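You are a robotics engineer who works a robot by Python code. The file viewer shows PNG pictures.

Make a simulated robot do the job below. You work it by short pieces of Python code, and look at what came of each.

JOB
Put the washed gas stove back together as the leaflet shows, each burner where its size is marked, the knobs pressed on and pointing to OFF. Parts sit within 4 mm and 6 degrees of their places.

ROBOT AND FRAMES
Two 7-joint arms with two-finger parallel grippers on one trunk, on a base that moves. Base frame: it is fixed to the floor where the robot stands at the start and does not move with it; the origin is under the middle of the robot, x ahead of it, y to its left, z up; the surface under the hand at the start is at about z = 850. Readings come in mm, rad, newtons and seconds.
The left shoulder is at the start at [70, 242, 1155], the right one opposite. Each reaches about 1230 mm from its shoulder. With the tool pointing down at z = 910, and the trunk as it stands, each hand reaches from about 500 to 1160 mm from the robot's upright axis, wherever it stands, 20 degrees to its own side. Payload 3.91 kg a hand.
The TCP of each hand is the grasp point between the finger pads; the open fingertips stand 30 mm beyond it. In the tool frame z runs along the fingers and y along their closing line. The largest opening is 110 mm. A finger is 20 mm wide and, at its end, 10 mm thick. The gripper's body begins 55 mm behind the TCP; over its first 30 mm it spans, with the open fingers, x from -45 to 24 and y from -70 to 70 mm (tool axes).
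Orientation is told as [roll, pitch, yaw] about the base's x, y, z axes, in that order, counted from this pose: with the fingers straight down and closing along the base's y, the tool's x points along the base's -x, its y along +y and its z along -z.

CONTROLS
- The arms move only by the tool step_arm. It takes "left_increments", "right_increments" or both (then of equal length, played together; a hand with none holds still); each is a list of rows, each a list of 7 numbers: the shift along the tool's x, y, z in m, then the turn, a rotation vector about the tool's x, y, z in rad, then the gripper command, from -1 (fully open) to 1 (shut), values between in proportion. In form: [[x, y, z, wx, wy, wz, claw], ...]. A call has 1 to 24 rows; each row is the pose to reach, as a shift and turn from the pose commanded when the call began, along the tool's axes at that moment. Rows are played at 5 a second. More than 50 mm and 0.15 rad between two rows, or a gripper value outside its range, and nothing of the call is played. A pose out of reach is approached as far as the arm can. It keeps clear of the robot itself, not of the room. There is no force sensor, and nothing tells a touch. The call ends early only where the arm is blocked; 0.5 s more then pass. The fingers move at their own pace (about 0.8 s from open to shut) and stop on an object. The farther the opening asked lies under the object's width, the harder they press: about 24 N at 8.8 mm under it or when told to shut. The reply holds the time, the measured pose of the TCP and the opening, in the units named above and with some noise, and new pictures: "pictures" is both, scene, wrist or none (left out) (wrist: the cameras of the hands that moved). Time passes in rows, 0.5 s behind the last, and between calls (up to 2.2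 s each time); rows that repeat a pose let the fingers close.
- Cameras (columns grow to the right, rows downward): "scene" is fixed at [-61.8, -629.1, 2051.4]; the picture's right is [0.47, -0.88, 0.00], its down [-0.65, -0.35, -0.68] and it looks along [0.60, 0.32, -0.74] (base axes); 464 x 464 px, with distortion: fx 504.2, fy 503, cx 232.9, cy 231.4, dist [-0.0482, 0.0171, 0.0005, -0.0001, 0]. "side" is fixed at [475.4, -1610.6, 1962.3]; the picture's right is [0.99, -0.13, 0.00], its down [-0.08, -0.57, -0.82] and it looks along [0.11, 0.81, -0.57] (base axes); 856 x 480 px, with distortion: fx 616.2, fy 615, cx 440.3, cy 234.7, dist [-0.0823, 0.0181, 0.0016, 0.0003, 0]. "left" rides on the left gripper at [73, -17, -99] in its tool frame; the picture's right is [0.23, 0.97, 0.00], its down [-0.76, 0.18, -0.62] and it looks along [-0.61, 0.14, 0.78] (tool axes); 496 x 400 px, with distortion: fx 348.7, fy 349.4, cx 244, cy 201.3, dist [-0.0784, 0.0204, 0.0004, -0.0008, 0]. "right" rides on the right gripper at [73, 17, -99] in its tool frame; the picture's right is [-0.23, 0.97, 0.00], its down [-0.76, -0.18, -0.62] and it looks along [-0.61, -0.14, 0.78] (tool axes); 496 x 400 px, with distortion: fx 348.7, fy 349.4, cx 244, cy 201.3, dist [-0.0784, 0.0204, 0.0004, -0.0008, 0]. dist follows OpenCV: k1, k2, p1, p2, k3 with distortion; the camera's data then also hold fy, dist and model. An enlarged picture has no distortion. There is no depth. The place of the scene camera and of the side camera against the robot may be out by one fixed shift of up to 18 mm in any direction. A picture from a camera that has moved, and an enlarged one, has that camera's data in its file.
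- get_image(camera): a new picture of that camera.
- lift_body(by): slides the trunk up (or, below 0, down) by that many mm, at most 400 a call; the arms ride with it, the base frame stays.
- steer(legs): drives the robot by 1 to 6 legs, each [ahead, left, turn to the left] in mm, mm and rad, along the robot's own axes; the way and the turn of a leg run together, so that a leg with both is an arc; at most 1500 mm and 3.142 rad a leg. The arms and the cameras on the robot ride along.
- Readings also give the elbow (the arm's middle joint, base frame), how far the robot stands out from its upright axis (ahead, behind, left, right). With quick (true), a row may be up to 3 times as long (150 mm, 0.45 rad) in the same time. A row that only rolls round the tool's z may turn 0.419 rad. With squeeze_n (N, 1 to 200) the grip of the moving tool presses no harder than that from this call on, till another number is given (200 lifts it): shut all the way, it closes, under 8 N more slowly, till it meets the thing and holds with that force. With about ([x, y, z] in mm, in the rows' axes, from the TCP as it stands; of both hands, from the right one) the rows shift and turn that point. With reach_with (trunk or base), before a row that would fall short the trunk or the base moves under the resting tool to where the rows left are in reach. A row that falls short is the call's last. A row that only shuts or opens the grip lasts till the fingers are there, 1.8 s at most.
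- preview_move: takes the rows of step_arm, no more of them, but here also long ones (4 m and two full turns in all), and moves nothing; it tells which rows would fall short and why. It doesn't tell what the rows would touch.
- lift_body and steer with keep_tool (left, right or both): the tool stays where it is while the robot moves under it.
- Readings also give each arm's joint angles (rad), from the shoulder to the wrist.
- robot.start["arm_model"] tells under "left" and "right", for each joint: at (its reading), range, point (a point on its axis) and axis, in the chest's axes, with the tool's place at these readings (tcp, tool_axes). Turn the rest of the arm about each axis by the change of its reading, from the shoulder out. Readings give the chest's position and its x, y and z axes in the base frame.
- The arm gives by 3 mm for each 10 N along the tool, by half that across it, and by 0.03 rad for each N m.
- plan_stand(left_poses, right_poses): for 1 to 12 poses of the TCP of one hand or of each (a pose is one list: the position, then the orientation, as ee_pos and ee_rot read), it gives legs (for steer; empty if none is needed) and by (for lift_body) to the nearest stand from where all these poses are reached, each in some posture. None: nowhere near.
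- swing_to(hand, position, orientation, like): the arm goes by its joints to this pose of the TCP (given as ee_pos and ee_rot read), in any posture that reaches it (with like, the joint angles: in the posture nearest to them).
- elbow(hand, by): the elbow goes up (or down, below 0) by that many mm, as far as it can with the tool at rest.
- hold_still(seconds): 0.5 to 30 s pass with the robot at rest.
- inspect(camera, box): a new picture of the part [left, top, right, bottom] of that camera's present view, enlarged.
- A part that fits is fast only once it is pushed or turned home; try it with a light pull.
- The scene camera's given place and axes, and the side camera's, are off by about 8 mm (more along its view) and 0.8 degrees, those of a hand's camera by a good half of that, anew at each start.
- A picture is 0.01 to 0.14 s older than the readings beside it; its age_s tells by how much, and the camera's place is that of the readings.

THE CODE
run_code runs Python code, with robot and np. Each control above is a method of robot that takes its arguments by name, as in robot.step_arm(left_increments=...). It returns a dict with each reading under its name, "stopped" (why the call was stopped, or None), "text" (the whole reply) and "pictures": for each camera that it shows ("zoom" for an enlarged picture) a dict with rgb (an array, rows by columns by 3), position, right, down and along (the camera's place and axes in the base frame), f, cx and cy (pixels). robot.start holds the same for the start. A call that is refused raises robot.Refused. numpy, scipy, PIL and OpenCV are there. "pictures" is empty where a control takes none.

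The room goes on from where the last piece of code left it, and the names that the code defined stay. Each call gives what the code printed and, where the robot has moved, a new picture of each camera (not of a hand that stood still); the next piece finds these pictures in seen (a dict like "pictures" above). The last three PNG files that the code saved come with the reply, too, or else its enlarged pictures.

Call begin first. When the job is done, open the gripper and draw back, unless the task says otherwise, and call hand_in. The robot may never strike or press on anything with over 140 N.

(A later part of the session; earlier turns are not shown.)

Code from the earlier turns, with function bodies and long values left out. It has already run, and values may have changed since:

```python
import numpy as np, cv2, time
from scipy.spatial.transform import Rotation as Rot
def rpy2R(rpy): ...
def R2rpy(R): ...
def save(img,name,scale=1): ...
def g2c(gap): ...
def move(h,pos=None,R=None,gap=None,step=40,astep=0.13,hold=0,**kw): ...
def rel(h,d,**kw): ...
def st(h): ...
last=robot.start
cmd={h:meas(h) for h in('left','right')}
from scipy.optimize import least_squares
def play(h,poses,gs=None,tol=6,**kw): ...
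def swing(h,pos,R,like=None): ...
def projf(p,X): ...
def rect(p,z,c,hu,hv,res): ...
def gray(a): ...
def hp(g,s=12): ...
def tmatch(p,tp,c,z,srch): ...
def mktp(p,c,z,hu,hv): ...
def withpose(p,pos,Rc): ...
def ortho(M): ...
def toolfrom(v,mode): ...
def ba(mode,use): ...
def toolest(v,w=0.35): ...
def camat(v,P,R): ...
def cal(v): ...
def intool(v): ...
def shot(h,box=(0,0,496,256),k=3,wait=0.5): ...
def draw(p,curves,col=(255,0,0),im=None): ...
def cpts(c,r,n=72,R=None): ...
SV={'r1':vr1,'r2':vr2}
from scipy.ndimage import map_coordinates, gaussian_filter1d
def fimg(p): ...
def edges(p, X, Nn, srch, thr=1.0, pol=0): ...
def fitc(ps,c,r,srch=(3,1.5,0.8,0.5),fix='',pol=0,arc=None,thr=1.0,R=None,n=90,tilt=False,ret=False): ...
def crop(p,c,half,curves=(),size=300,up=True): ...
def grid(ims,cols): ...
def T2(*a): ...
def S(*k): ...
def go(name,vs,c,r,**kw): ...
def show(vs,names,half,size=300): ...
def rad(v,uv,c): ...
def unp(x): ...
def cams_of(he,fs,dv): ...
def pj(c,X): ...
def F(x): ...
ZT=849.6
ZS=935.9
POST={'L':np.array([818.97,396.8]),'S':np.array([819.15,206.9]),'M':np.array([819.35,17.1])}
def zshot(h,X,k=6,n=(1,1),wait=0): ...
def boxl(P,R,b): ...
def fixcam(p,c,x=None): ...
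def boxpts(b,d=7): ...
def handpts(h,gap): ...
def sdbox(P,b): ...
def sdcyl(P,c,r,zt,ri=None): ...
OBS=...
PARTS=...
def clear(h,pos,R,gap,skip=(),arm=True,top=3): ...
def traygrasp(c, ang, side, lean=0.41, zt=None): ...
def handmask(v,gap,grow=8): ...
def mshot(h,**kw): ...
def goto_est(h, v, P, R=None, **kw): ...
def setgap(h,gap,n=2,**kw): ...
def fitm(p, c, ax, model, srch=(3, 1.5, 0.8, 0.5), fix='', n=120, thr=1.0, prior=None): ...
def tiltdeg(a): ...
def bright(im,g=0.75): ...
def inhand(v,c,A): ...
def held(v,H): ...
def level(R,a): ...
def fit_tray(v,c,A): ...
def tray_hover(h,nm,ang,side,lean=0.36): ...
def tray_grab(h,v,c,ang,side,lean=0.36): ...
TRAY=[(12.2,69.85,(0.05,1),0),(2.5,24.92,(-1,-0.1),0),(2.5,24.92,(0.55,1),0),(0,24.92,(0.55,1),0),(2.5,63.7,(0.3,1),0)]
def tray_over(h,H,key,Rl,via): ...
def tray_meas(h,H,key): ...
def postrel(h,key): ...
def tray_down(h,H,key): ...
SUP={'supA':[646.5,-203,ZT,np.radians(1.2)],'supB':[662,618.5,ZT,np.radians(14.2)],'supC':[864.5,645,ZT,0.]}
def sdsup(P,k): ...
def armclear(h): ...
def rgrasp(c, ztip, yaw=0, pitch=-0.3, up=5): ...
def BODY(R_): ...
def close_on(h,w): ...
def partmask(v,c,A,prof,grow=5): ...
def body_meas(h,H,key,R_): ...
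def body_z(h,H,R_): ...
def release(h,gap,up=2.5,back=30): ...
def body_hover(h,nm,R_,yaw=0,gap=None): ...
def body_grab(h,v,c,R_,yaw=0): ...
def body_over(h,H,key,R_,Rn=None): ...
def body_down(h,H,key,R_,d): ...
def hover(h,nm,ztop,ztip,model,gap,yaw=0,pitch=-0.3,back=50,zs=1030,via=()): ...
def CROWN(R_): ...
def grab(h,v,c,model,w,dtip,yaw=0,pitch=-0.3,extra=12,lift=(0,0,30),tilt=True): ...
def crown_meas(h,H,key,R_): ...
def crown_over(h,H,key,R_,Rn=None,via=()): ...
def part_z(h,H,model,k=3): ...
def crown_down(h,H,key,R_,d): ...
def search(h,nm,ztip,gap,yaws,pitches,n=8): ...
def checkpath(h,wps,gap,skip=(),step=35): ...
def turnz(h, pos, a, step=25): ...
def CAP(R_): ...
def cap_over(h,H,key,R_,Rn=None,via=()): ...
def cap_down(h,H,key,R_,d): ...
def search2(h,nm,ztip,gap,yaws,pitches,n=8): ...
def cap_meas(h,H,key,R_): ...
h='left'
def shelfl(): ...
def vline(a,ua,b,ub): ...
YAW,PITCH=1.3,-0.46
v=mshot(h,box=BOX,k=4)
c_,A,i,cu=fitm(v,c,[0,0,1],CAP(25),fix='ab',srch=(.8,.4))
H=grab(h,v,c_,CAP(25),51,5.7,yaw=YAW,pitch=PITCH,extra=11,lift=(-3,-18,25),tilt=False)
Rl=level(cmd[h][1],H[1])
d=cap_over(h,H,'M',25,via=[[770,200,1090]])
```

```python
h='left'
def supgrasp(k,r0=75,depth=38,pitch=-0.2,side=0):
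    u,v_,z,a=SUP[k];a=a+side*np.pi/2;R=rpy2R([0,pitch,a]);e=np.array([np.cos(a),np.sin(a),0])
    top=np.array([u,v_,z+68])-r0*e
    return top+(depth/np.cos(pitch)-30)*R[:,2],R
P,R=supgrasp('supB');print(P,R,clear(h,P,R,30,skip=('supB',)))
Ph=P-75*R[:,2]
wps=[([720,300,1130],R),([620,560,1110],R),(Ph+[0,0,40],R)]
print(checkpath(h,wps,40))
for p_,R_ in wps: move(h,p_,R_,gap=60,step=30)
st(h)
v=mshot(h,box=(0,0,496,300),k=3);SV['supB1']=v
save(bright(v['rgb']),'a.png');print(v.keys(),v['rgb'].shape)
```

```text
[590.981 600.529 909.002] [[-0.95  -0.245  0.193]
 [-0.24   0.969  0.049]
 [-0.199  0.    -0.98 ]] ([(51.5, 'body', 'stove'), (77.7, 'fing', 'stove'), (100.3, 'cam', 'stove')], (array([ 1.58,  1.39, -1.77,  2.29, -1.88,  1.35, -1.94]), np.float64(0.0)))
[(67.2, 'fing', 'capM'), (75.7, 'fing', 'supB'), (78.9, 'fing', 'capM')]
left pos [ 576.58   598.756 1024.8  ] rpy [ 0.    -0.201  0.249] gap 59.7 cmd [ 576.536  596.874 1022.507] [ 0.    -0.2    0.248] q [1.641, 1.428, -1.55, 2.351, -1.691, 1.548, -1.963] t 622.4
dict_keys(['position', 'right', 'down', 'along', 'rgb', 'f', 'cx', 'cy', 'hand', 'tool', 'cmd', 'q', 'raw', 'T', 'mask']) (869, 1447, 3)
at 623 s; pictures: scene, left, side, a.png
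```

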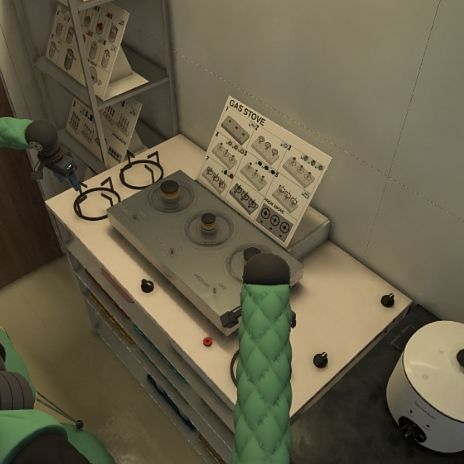

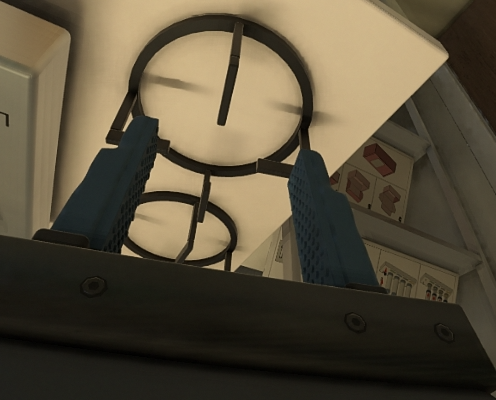

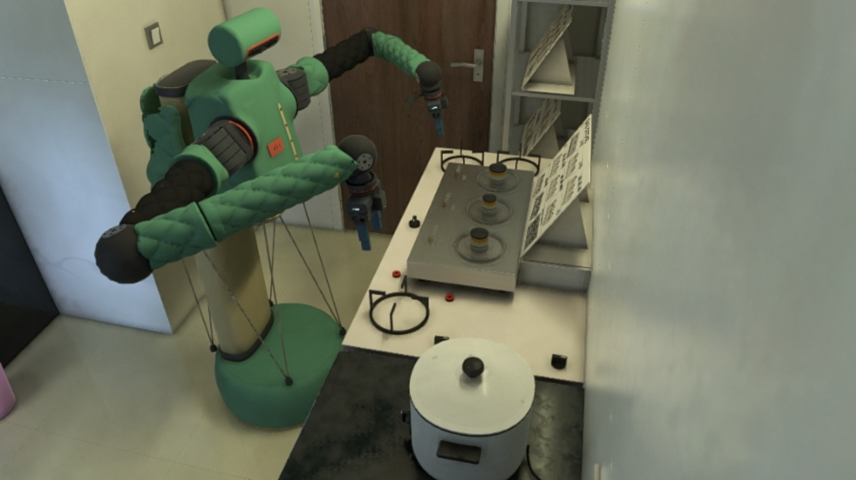

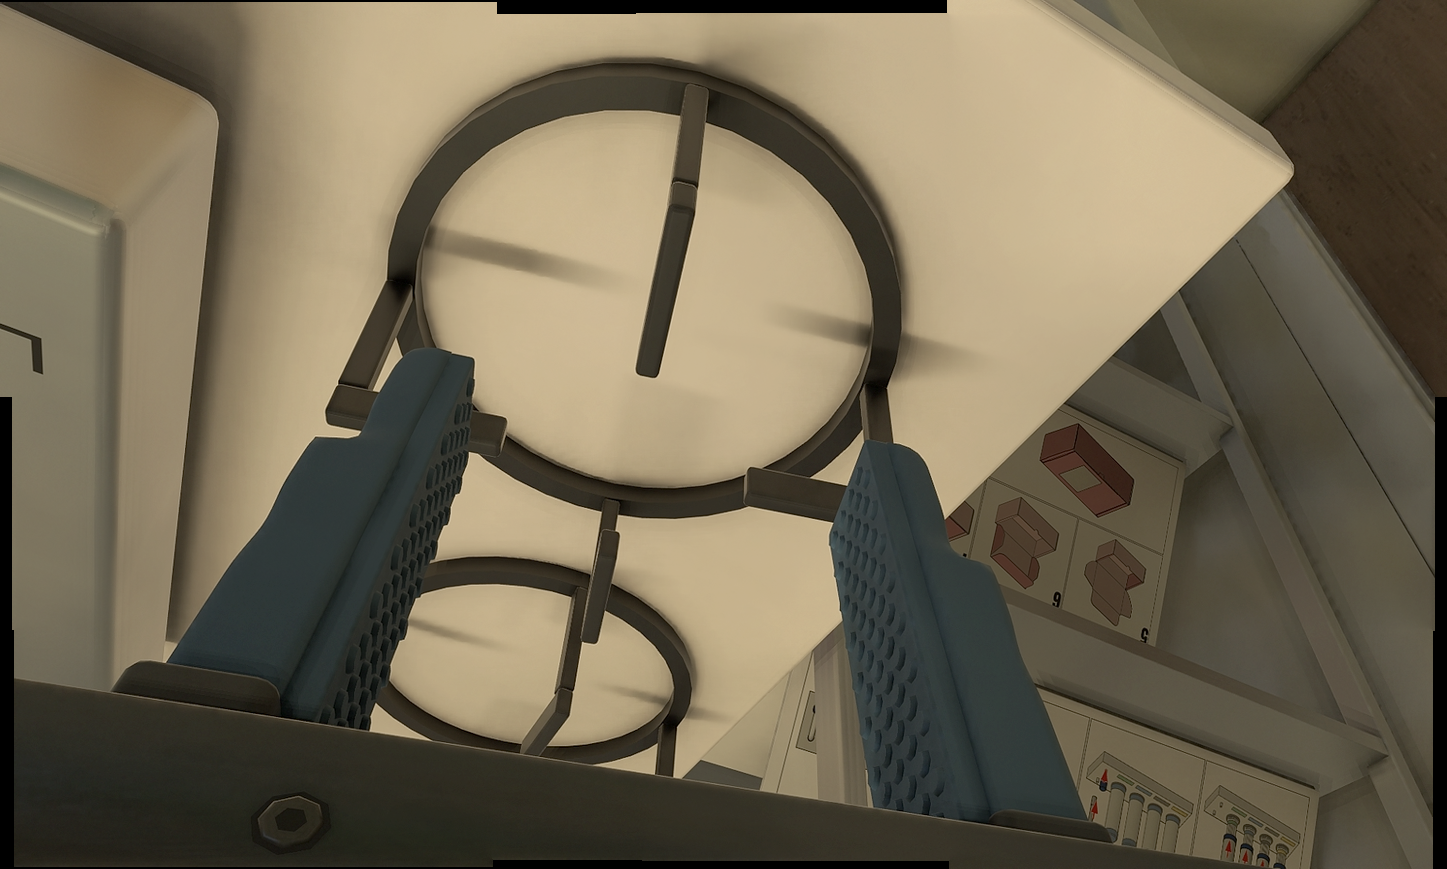

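```python
def boxv(x0,x1,y0,y1,z0,z1): return np.array([[x,y,z] for x in (x0,x1) for y in (y0,y1) for z in (z0,z1)],float)
def supmodel(s):
    ri,ro,hr,w,ru0,ru1,ra,za0,za1=s;pcs=[];N=48
    for i in range(N):
        pcs.append(np.array([[r*np.cos(a),r*np.sin(a),z] for a in (2*np.pi*i/N,2*np.pi*(i+1)/N) for r in (ri,ro) for z in (0,hr)]))
    for k in range(4):
        Q=Rot.from_euler('z',k*np.pi/2).as_matrix()
        pcs.append(boxv(ru0,ru1,-w/2,w/2,hr,za0)@Q.T);pcs.append(boxv(ra,ru1,-w/2,w/2,za0,za1)@Q.T)
    return pcs
def silmask(v,pcs,c,Rm):
    m=np.zeros(v['rgb'].shape[:2],np.uint8)
    for p in pcs: cv2.fillConvexPoly(m,cv2.convexHull((projf(v,c+p@Rm.T)*16).astype(np.int32)),1,shift=4)
    return m
def silsamples(v,pcs,c,Rm,sp=8,mg=3):
    m=silmask(v,pcs,c,Rm);Hh,Ww=m.shape;off=np.cumsum([0]+[len(p) for p in pcs]);out=[]
    for j,p in enumerate(pcs):
        uv=projf(v,c+p@Rm.T);hl=cv2.convexHull(uv.astype(np.float32),returnPoints=False).ravel();ce=uv[hl].mean(0)
        for a,b in zip(hl,np.roll(hl,-1)):
            e=uv[b]-uv[a];L=np.linalg.norm(e)
            if L<3: continue
            n=np.array([e[1],-e[0]])/L
            if n@(uv[a]-ce)<0: n=-n
            k=max(1,int(L/sp))
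            for t in (np.arange(k)+.5)/k:
                q=uv[a]+t*e;ok=True
                for dd in (mg,2*mg,-mg):
                    x,y=np.round(q+dd*n).astype(int)
                    if not(0<=x<Ww and 0<=y<Hh) or not v['mask'][y,x] or (dd>0 and m[y,x]): ok=False;break
                if ok: out.append((off[j]+a,off[j]+b,t,*n))
    return np.array(out)
def silpts(pcs,c,Rm,Sm):
    V=np.vstack(pcs);a=Sm[:,0].astype(int);b=Sm[:,1].astype(int);return c+(V[a]*(1-Sm[:,2:3])+V[b]*Sm[:,2:3])@Rm.T
def silfind(v,X,Sm,srch,thr=1.5,pol=1,chan=None):
    g=cv2.GaussianBlur(v['rgb'].astype(np.float32).mean(2) if chan is None else chan(v['rgb'].astype(np.float32)),(0,0),0.8)
    uv=projf(v,X);sc=v['f']/((X-v['position'])@v['along']);n=Sm[:,3:5];res=np.full(len(X),np.nan)
    mk=v['mask'].astype(np.float32)
    for i in range(len(X)):
        L=max(2,srch*sc[i]);ts=np.arange(-L-1,L+1.01,.5);xy=uv[i]+ts[:,None]*n[i]
        pr=map_coordinates(g,[xy[:,1],xy[:,0]],order=1,mode='nearest');dg=np.gradient(pr,.5)*pol
        if pol==0: dg=np.abs(np.gradient(pr,.5))
        dg[map_coordinates(mk,[xy[:,1],xy[:,0]],order=0)<.5]=0
        k=np.argmax(dg[2:-2])+2
        if dg[k]>thr and dg[k]>=dg[k-1] and dg[k]>=dg[k+1]:
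            res[i]=ts[k]+.5*(.5*(dg[k-1]-dg[k+1])/(dg[k-1]-2*dg[k]+dg[k+1]-1e-9))
    return uv+res[:,None]*n,sc
def fits(vs,mf,s,c,Rm,free='xyzabc',sfree=(),srch=(3,1.5,.8,.5),thr=1.5,chan=None,sp=8,pol=1,vshift=False):
    if isinstance(vs,dict): vs=[vs]
    c=np.array(c,float);s=np.array(s,float);idx=['xyzabc'.index(k) for k in free];sfree=list(sfree)
    for sr in srch:
        obs=[];pcs=mf(s)
        for v in vs:
            Sm=silsamples(v,pcs,c,Rm,sp);uv,sc=silfind(v,silpts(pcs,c,Rm,Sm),Sm,sr,thr,pol,chan);ok=np.isfinite(uv[:,0]);obs.append((v,Sm[ok],uv[ok],sc[ok],len(Sm)))
        def un(x):
            d_=np.zeros(6);d_[idx]=x[:len(idx)];s2=s.copy();s2[sfree]+=x[len(idx):]
            return c+d_[:3],Rot.from_rotvec(d_[3:]*.02).as_matrix()@Rm,s2
        def F_(x):
            c2,R2,s2=un(x);p2=mf(s2) if sfree else pcs
            return np.concatenate([((projf(v,silpts(p2,c2,R2,Sm))-uv)*Sm[:,3:5]).sum(1)/sc for v,Sm,uv,sc,_ in obs]+[x*0.02])
        r_=least_squares(F_,np.zeros(len(idx)+len(sfree)),loss='soft_l1',f_scale=.15,diff_step=None,x_scale=1);c,Rm,s=un(r_.x)
    info=[(len(o[1]),o[4]) for o in obs]+[round(float(np.median(np.abs(r_.fun))),3)]
    return c,Rm,s,info
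def sildraw(v,pcs,c,Rm,im=None,col=(255,0,0)):
    im=(v['rgb'] if im is None else im).copy();Sm=silsamples(v,pcs,c,Rm,3)
    for x,y in projf(v,silpts(pcs,c,Rm,Sm)): cv2.circle(im,(int(x*16),int(y*16)),12,col,-1,cv2.LINE_AA,4)
    return im
Rz=lambda a: Rot.from_euler('z',a).as_matrix()
eul=lambda Rm: np.degrees(Rot.from_matrix(Rm).as_euler('xyz')).round(2)
SS=np.array([72,80,6,6,74,80,33,59,68.])
v1=SV['supB1']
c,Rm,s,i=fits(v1,supmodel,SS,[662,618.5,ZT],Rz(SUP['supB'][3]),free='xyc');print(c,eul(Rm),i)
move(h,P-55*R[:,2],R,step=15,gap=30)
v=mshot(h,box=(0,0,496,300),k=3);SV['supB2']=v
c,Rm,s,i=fits([v1,v],supmodel,SS,c,Rm,free='xyc',sfree=range(9));print(c,eul(Rm),s,i)
save(bright(sildraw(v,supmodel(s),c,Rm)),'a.png')
```

```text
[661.856 618.408 849.6  ] [ 0.    0.   14.24] [(278, 407), 0.157]
[662.505 618.259 849.6  ] [ 0.    0.   14.35] [71.916 80.862  7.012  5.34  73.383 80.904 34.562 58.871 68.833] [(351, 408), (333, 435), 0.232]
at 625 s; pictures: scene, left, side, a.png
```

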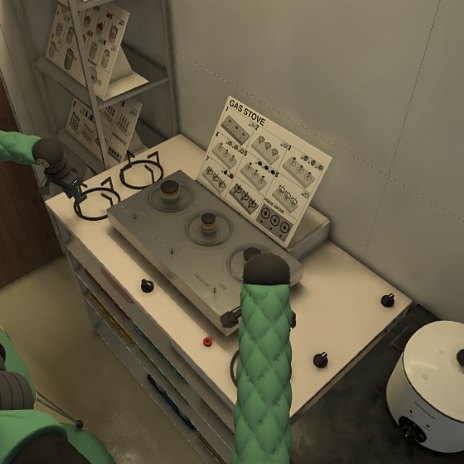

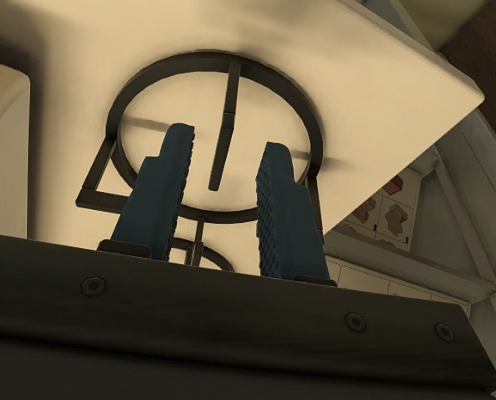

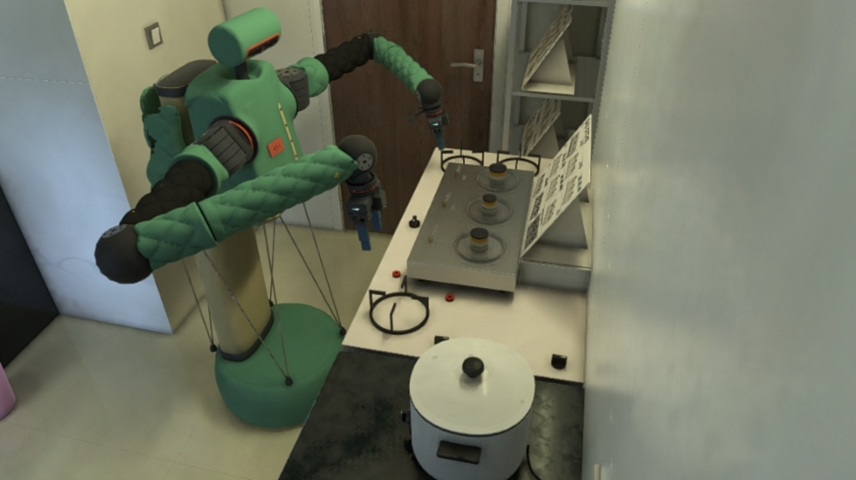

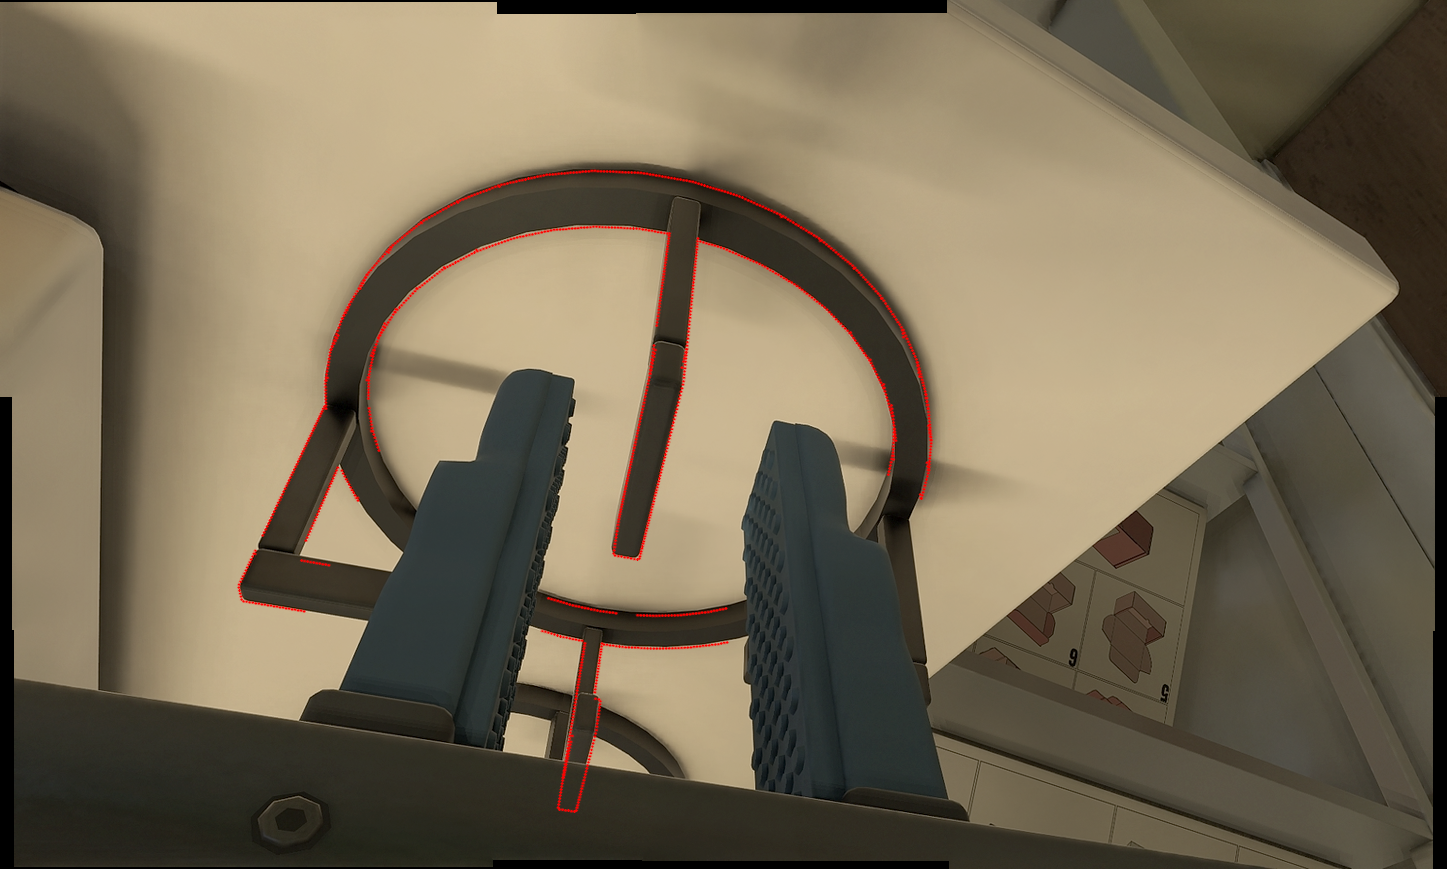

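```python
_v=SV['supB2'];BL=[((x-_v['cx'])/_v['f'],(y-_v['cy'])/_v['f']) for x,y in ((0,670),(1447,858))]
def bodymask(v):
    Hh,Ww=v['mask'].shape;xx,yy=np.meshgrid((np.arange(Ww)-v['cx'])/v['f'],(np.arange(Hh)-v['cy'])/v['f'])
    if v['hand']=='right': xx=-xx
    lim=BL[0][1]+(xx-BL[0][0])*(BL[1][1]-BL[0][1])/(BL[1][0]-BL[0][0])
    v['mask']=v['mask']&(yy<lim)&(v['rgb'].sum(2)>0);return v
v1=bodymask(SV['supB1']);v=bodymask(SV['supB2'])
S0=np.array([72,80.5,8,5.3,73.5,80.5,34.5,56.5,68.5])
for q in (v1,v):
    c,Rm,s,i=fits(q,supmodel,S0,[662.3,618.3,ZT],Rz(np.radians(14.3)),free='xyc',sfree=range(9),srch=(2,1.5,1,.6));print(c,eul(Rm),s,i)
c,Rm,s,i=fits([v1,v],supmodel,S0,[662.3,618.3,ZT],Rz(np.radians(14.3)),free='xyc',sfree=range(9),srch=(2,1.5,1,.6));print(c,eul(Rm),s,i)
for q in (v1,v):
    c2,R2,_,i=fits(q,supmodel,s,c,Rm,srch=(1,.6));print(c2,eul(R2),i)
save(bright(sildraw(v,supmodel(s),c2,R2)),'a.png')
```

```text
[662.219 618.487 849.6  ] [ 0.    0.   14.25] [71.882 80.433  7.978  5.7   73.692 80.148 34.451 59.279 69.675] [(377, 403), 0.059]
[661.373 617.447 849.6  ] [ 0.    0.   14.12] [71.534 80.006  8.032  5.409 72.32  79.773 34.438 58.876 69.632] [(393, 414), 0.058]
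[662.447 618.236 849.6  ] [ 0.    0.   14.35] [71.953 80.823  7.123  5.403 73.364 80.836 34.539 58.94  68.923] [(362, 408), (351, 414), 0.264]
[662.695 618.613 849.393] [-0.1   0.07 14.3 ] [(381, 405), 0.138]
[662.709 617.877 848.544] [-0.2   0.1  14.28] [(390, 413), 0.118]
at 625 s; pictures: a.png
```

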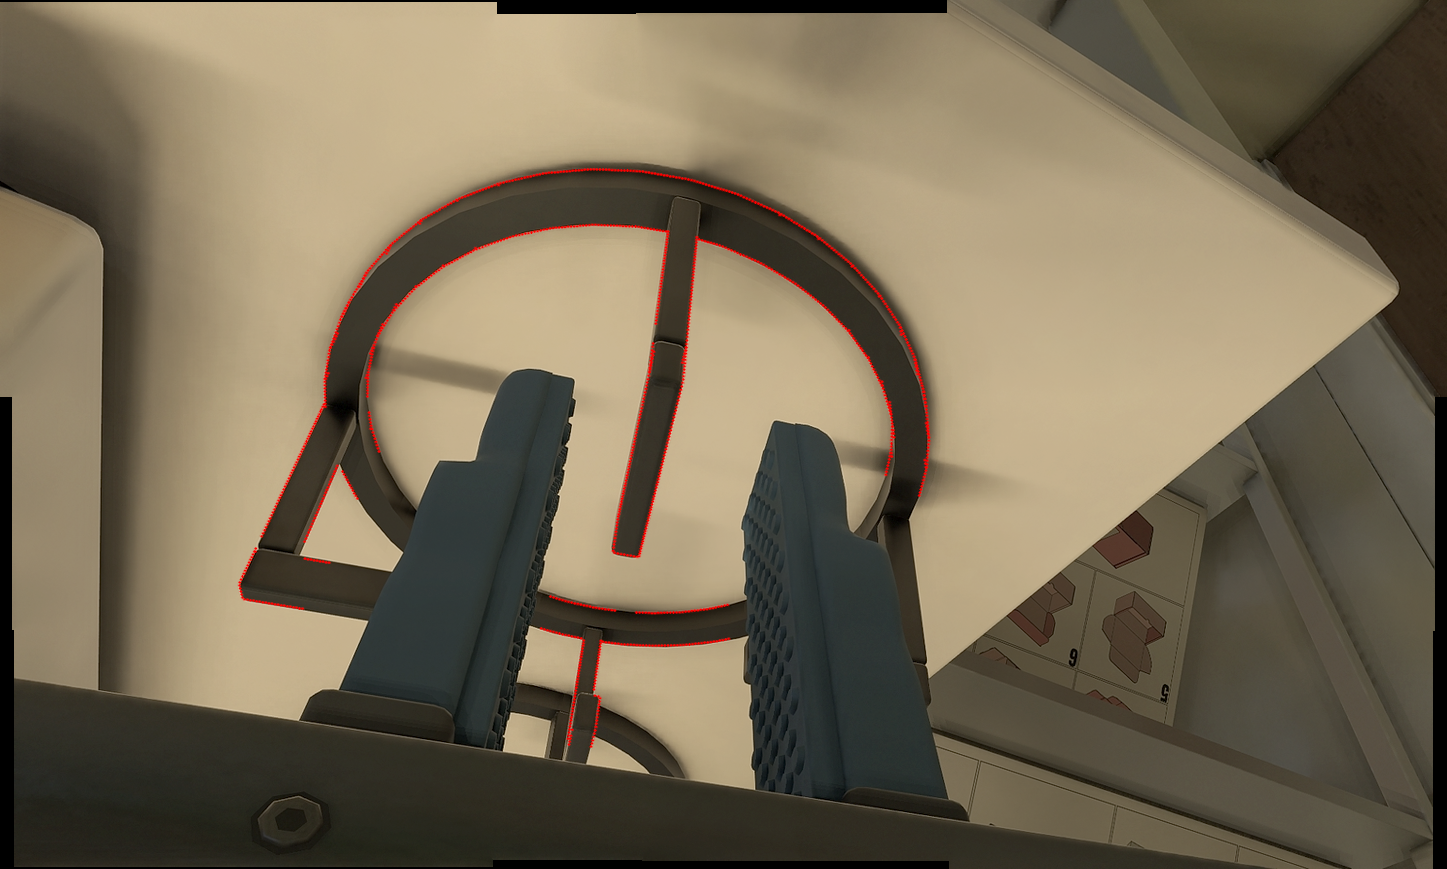

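```python
SS=np.array([71.9,80.35,8,5.6,73.6,80.1,34.45,59.2,69.7]);SPC=supmodel(SS)
SBOX=(20,0,480,300)
def sshot(h,k=3,box=SBOX): return bodymask(mshot(h,box=box,k=k))
def inh(v,c,Rm): P,R=v['T'];return R.T@(c-P),R.T@Rm
def hld(v,H): P,R=v['T'];return P+R@H[0],R@H[1]
def supP(c,a,r0=75,depth=38,pitch=-0.2):
    R=rpy2R([0,pitch,a]);e=np.array([np.cos(a),np.sin(a),0]);top=np.array(c)+[0,0,69.7]-r0*e
    return top+(depth/np.cos(pitch)-30)*R[:,2],R
def sup_grab(h,v,c,a):
    P,R=supP(c,a)
    goto_est(h,v,P-25*R[:,2],R,step=10,gap=24);goto_est(h,v,P,R,step=7)
    v=sshot(h);c2,Rm,_,i=fits(v,supmodel,SS,c,Rz(a),free='xyzc',srch=(3,1.5,.8));H=inh(v,c2,Rm);print('down',c2,eul(Rm),i,H[0])
    near=v['T'][1].T@(c2+Rm@[-77,0,50]-v['T'][0]);print('upright in tool',near)
    save(bright(sildraw(v,SPC,c2,Rm)),'a.png')
    assert abs(near[1])<2.5 and i[0][0]>.6*i[0][1]
    if abs(near[1])>.8: rel(h,cmd[h][1][:,1]*near[1],step=3)
    play(h,[cmd[h]]*7,[g2c(g) for g in (16,11,8,4,0,0,0)]);print('gap',last[h+'_finger_gap'])
    rel(h,[0,0,8],step=3);rel(h,[0,0,14],step=7)
    v=sshot(h);c,Rm,_,i=fits(v,supmodel,SS,*hld(v,H),srch=(5,3,1.5,.8,.5));H=inh(v,c,Rm);print('held',c,eul(Rm),i,H[0])
    save(bright(sildraw(v,SPC,c,Rm)),'b.png');return H
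c,Rm,_,i=fits(v,supmodel,SS,c2,R2,free='xyzc',srch=(1.5,.8));print(c,eul(Rm),i)
H=sup_grab(h,v,c,np.radians(eul(Rm)[2]))
```

```text
[662.116 617.577 848.777] [-0.2   0.1  14.19] [(386, 412), 0.108]
down [662.959 618.988 850.042] [ 0.    0.   14.13] [(403, 429), 0.091] [-59.629   0.559  75.085]
upright in tool [ 6.146  0.803 11.034]
gap 5.9
held [661.996 618.982 872.598] [-0.14 -0.03 13.96] [(347, 387), 0.055] [-59.266   0.157  75.465]
at 632 s; pictures: scene, left, side, a.png, b.png
```

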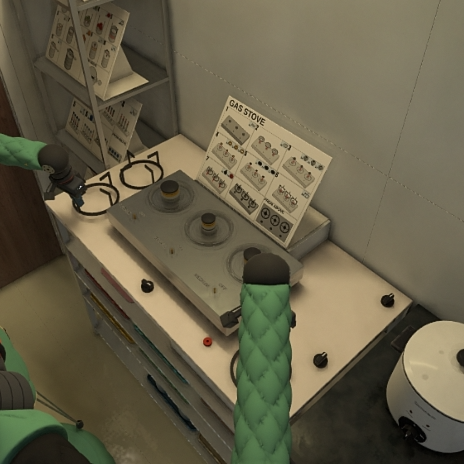

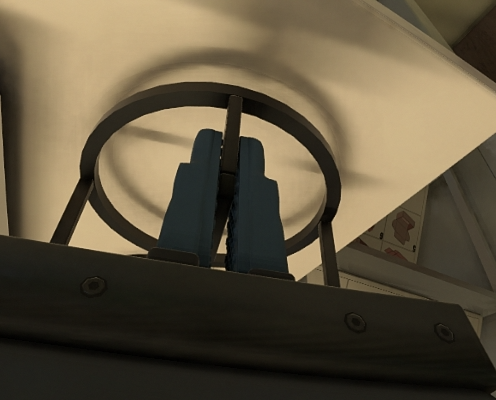

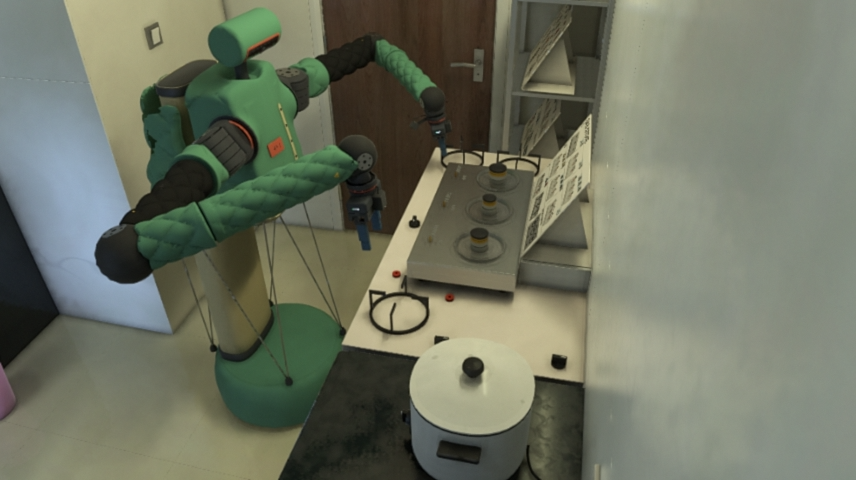

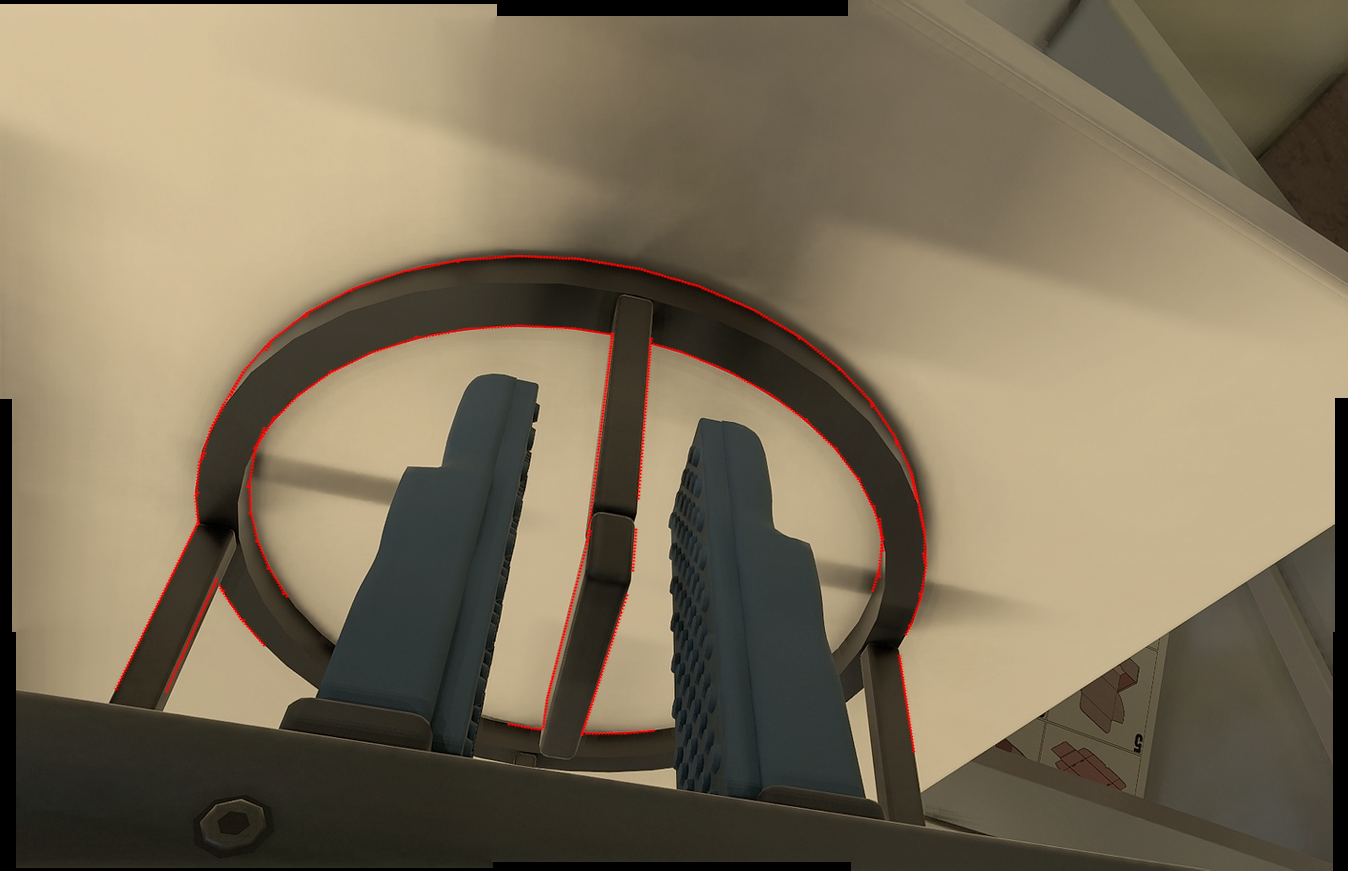

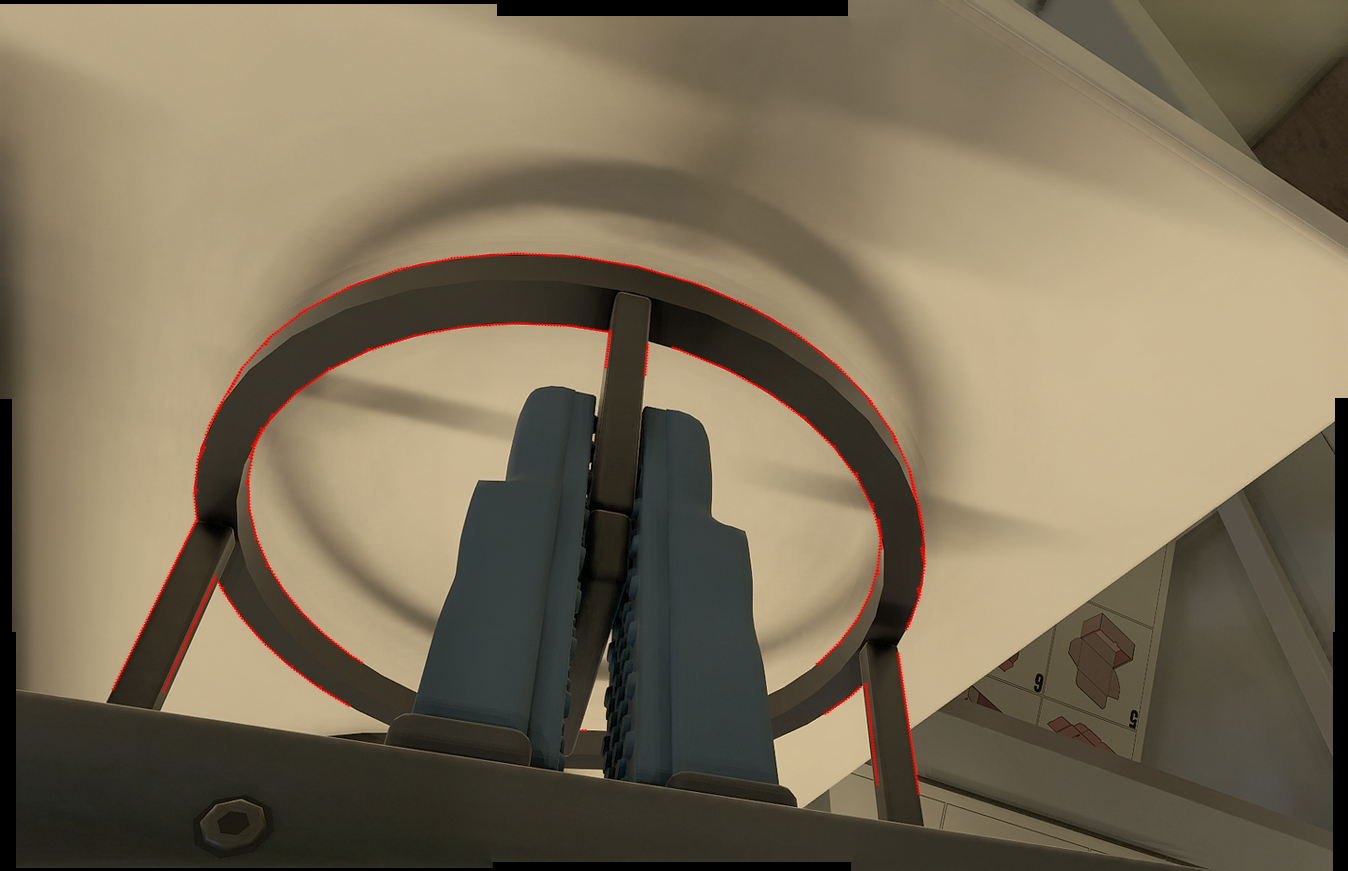

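```python
def sup_over(h,H,key,via=()):
    Rt=H[1].T.copy()   # tool orientation that makes the support square to the stove
    Rt=np.eye(3)@H[1].T
    p0,R0=cmd[h];c0=p0+R0@H[0]
    rel(h,[0,0,1030-c0[2]],step=18)
    for w in via: move(h,np.array(w,float)-Rt@H[0],Rt,step=20,astep=.06)
    move(h,np.r_[POST[key],1030]-Rt@H[0],Rt,step=20,astep=.06)
    move(h,np.r_[POST[key],975]-Rt@H[0],Rt,step=10)
def sup_meas(h,H,key,k=3):
    v=sshot(h,k=k);c,Rm,_,i=fits(v,supmodel,SS,*hld(v,H),srch=(2,1,.5));print('support',c,eul(Rm),i,'slip',inh(v,c,Rm)[0]-H[0])
    q=dict(v);q['mask']=v['mask']&(cv2.dilate(silmask(v,SPC,c,Rm),np.ones((13,13),np.uint8))==0)
    ct,A,i,cu=fitm(q,np.r_[POST[key],ZS],[0,0,1],[TRAY[0],TRAY[4]],srch=(2,1,.5),fix='zab');print('tray',ct,i)
    Rc={'S':21,'M':25,'L':29}[key]
    cc,A,i,cu2=fitm(q,np.r_[POST[key],983],[0,0,1],CROWN(Rc)[:1],srch=(2,1,.5),fix='zab');print('crown',cc,i)
    save(bright(sildraw(v,SPC,c,Rm,im=draw(v,cu+cu2),col=(0,255,0))),'a.png');return v,c,Rm,ct
print(CROWN(21),CAP(21),BODY(21))
sup_over(h,H,'S',via=[(760,450,1030)]);st(h)
v,c,Rm,ct=sup_meas(h,H,'S')
```

```text
[(0, 20.89, None, 0), (0, 12.57, None, 0), (-13, 20.89, (-1, -0.3), 0), (-13, 12.57, (0.6, 1), 0)] [(0, 21.39, (-0.1, 1), 0), (-6.45, 21.39, (-1, -0.45), 0)] [(0, 7.94, None, 0), (-0.22, 10.32, None, 0), (-6.2, 20.9, None, 0), (-17.1, 20.9, (-1, -0.3), 0)]
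left pos [ 747.213  207.788 1037.2  ] rpy [ 0.003 -0.197  0.   ] gap 5.9 cmd [ 746.068  206.627 1037.181] [-0.    -0.2    0.002] q [1.578, 0.559, -1.473, 1.929, -1.731, 1.623, -1.775] t 643.0
support [820.412 208.032 974.797] [ 0.14  0.24 -0.02] [(344, 387), 0.06] slip [0.032 0.021 0.026]
tray [819.065 207.674 935.9  ] [(16, 29, 0.21), (16, 23, 0.02)]
crown [819.15 206.9  983.  ] [(0, 0, 0)]
at 644 s; pictures: scene, left, side, a.png
```

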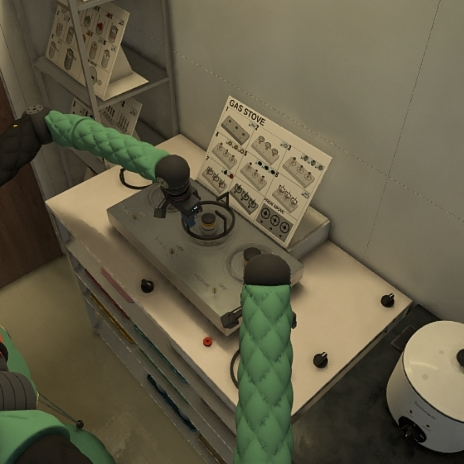

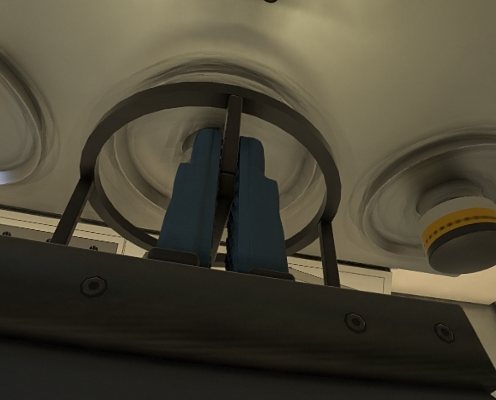

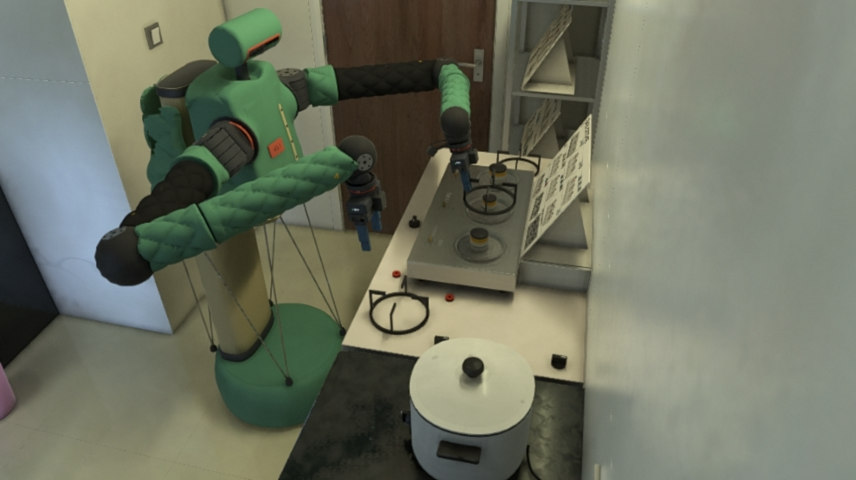

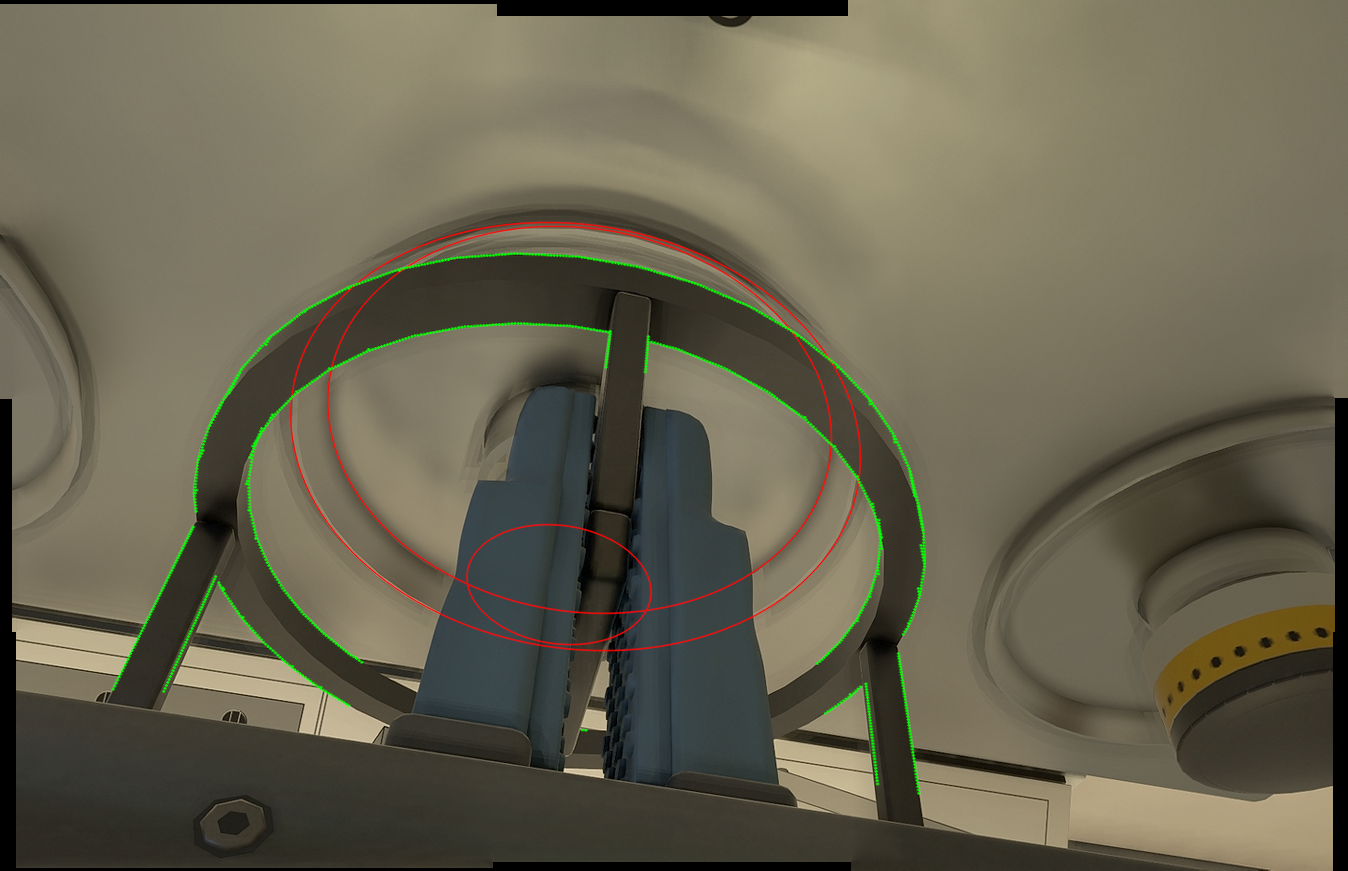

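```python
rel(h,[819.1-c[0],207.4-c[1],953.5-c[2]],step=5)
v,c,Rm,ct=sup_meas(h,H,'S',k=4)
```

```text
support [818.132 207.042 953.957] [0.14 0.23 0.  ] [(470, 522), 0.062] slip [0.012 0.049 0.034]
tray [819.231 207.305 935.9  ] [(29, 36, 0.07), (13, 21, 0.08)]
crown [821.805 208.623 983.   ] [(0, 0, 0)]
at 645 s; pictures: scene, left, side, a.png
```

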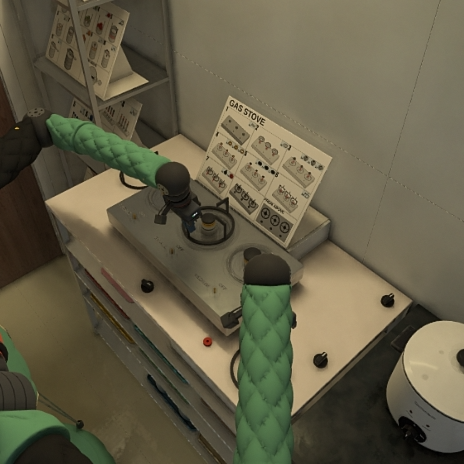

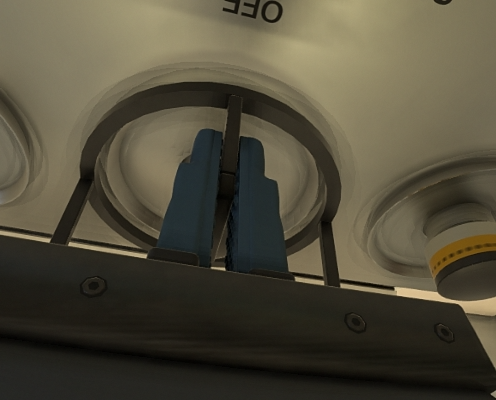

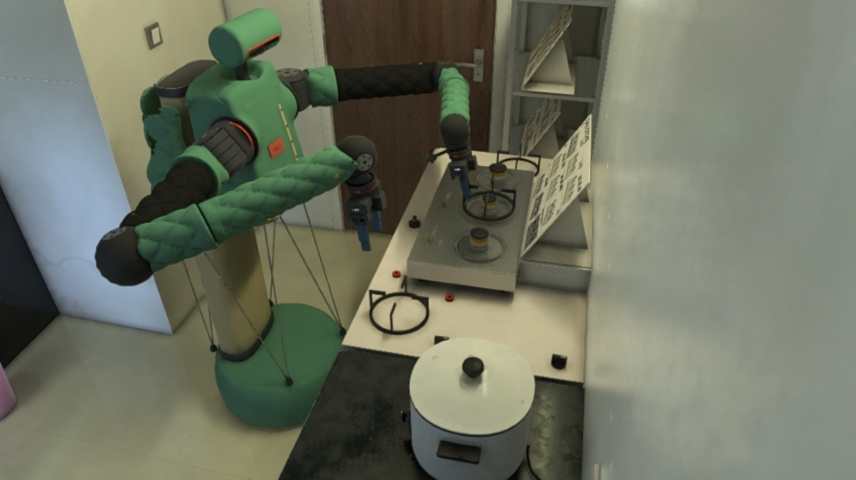

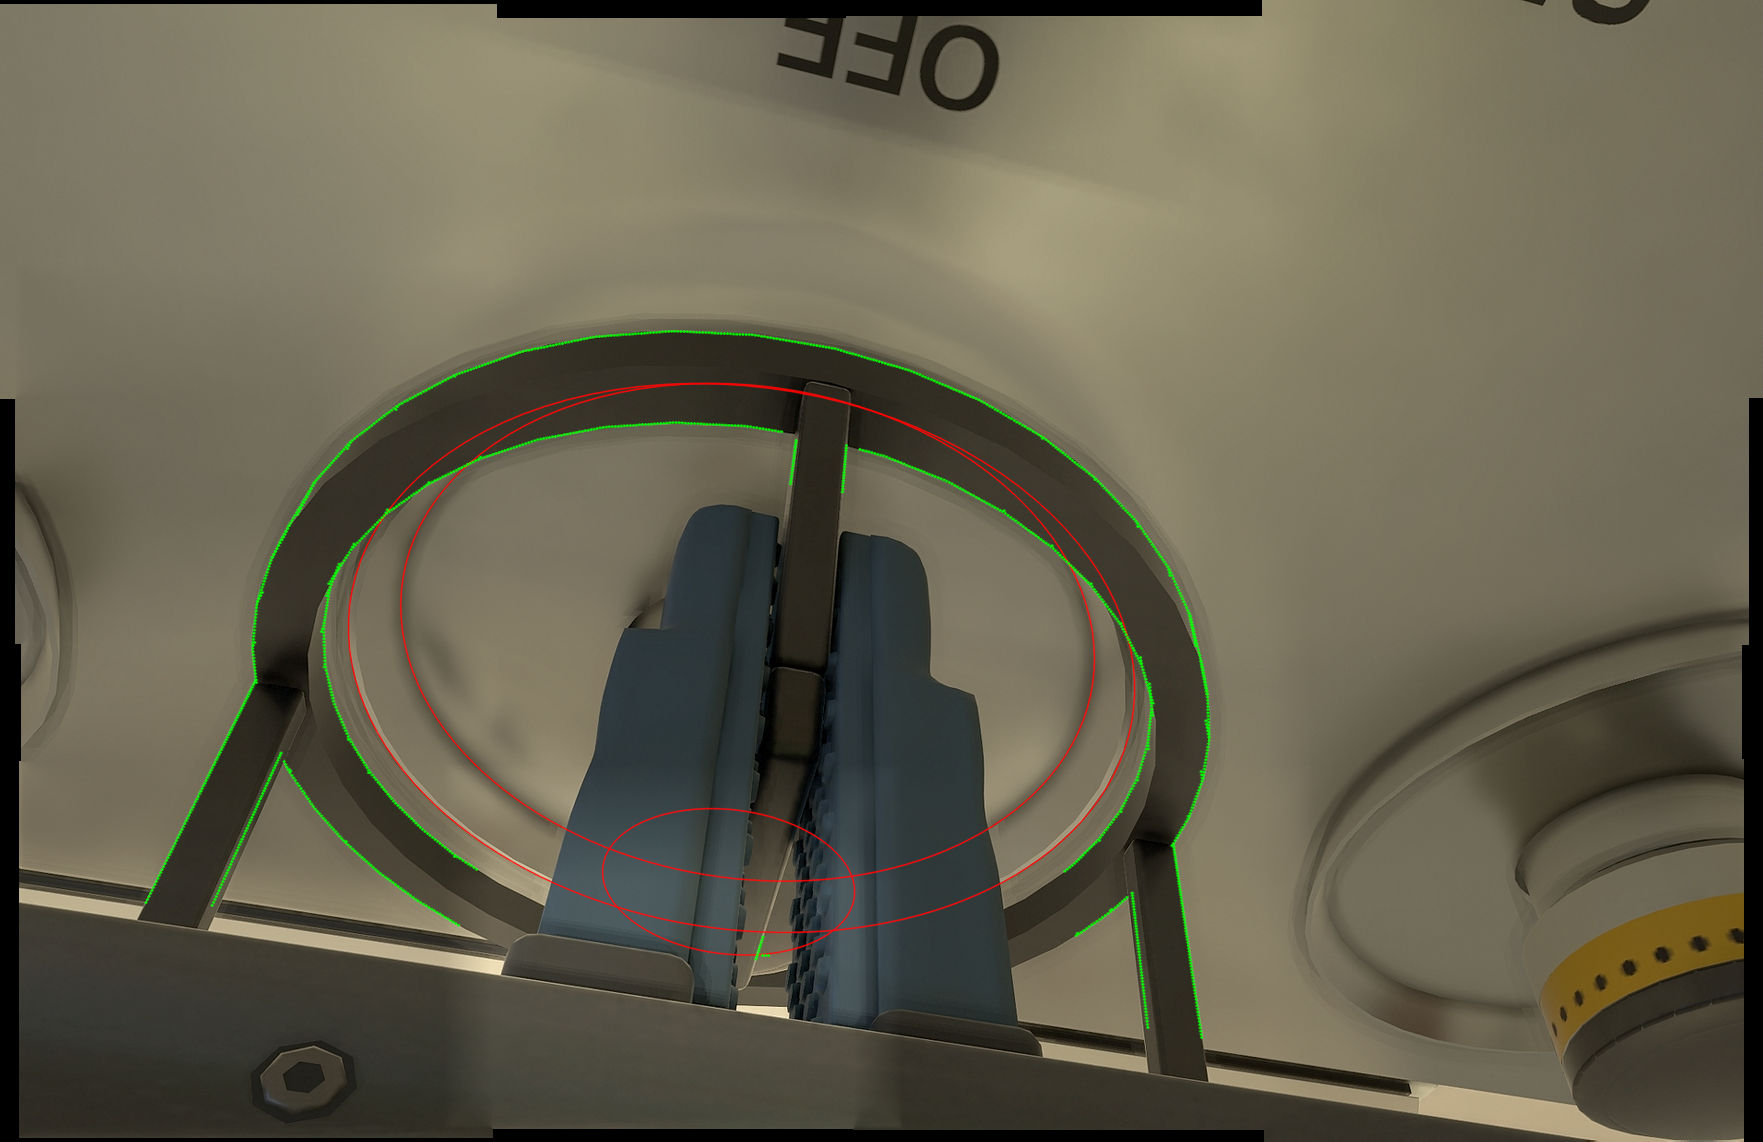

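```python
dd=ct-c
rel(h,[dd[0]*.8,dd[1]*.8,-3],step=2);rel(h,[0,0,944-(c[2]-3)],step=1.5)
v,c,Rm,ct=sup_meas(h,H,'S');print('lag',v['T'][0]-cmd[h][0])
```

```text
support [819.987 207.326 944.893] [ 0.04  0.24 -0.01] [(313, 381), 0.071] slip [0.057 0.001 0.023]
tray [821.379 207.387 935.9  ] [(1, 3, 0.45), (16, 19, 0.01)]
crown [819.15 206.9  983.  ] [(0, 0, 0)]
lag [1.511 0.804 1.404]
at 648 s; pictures: scene, left, side, a.png
```

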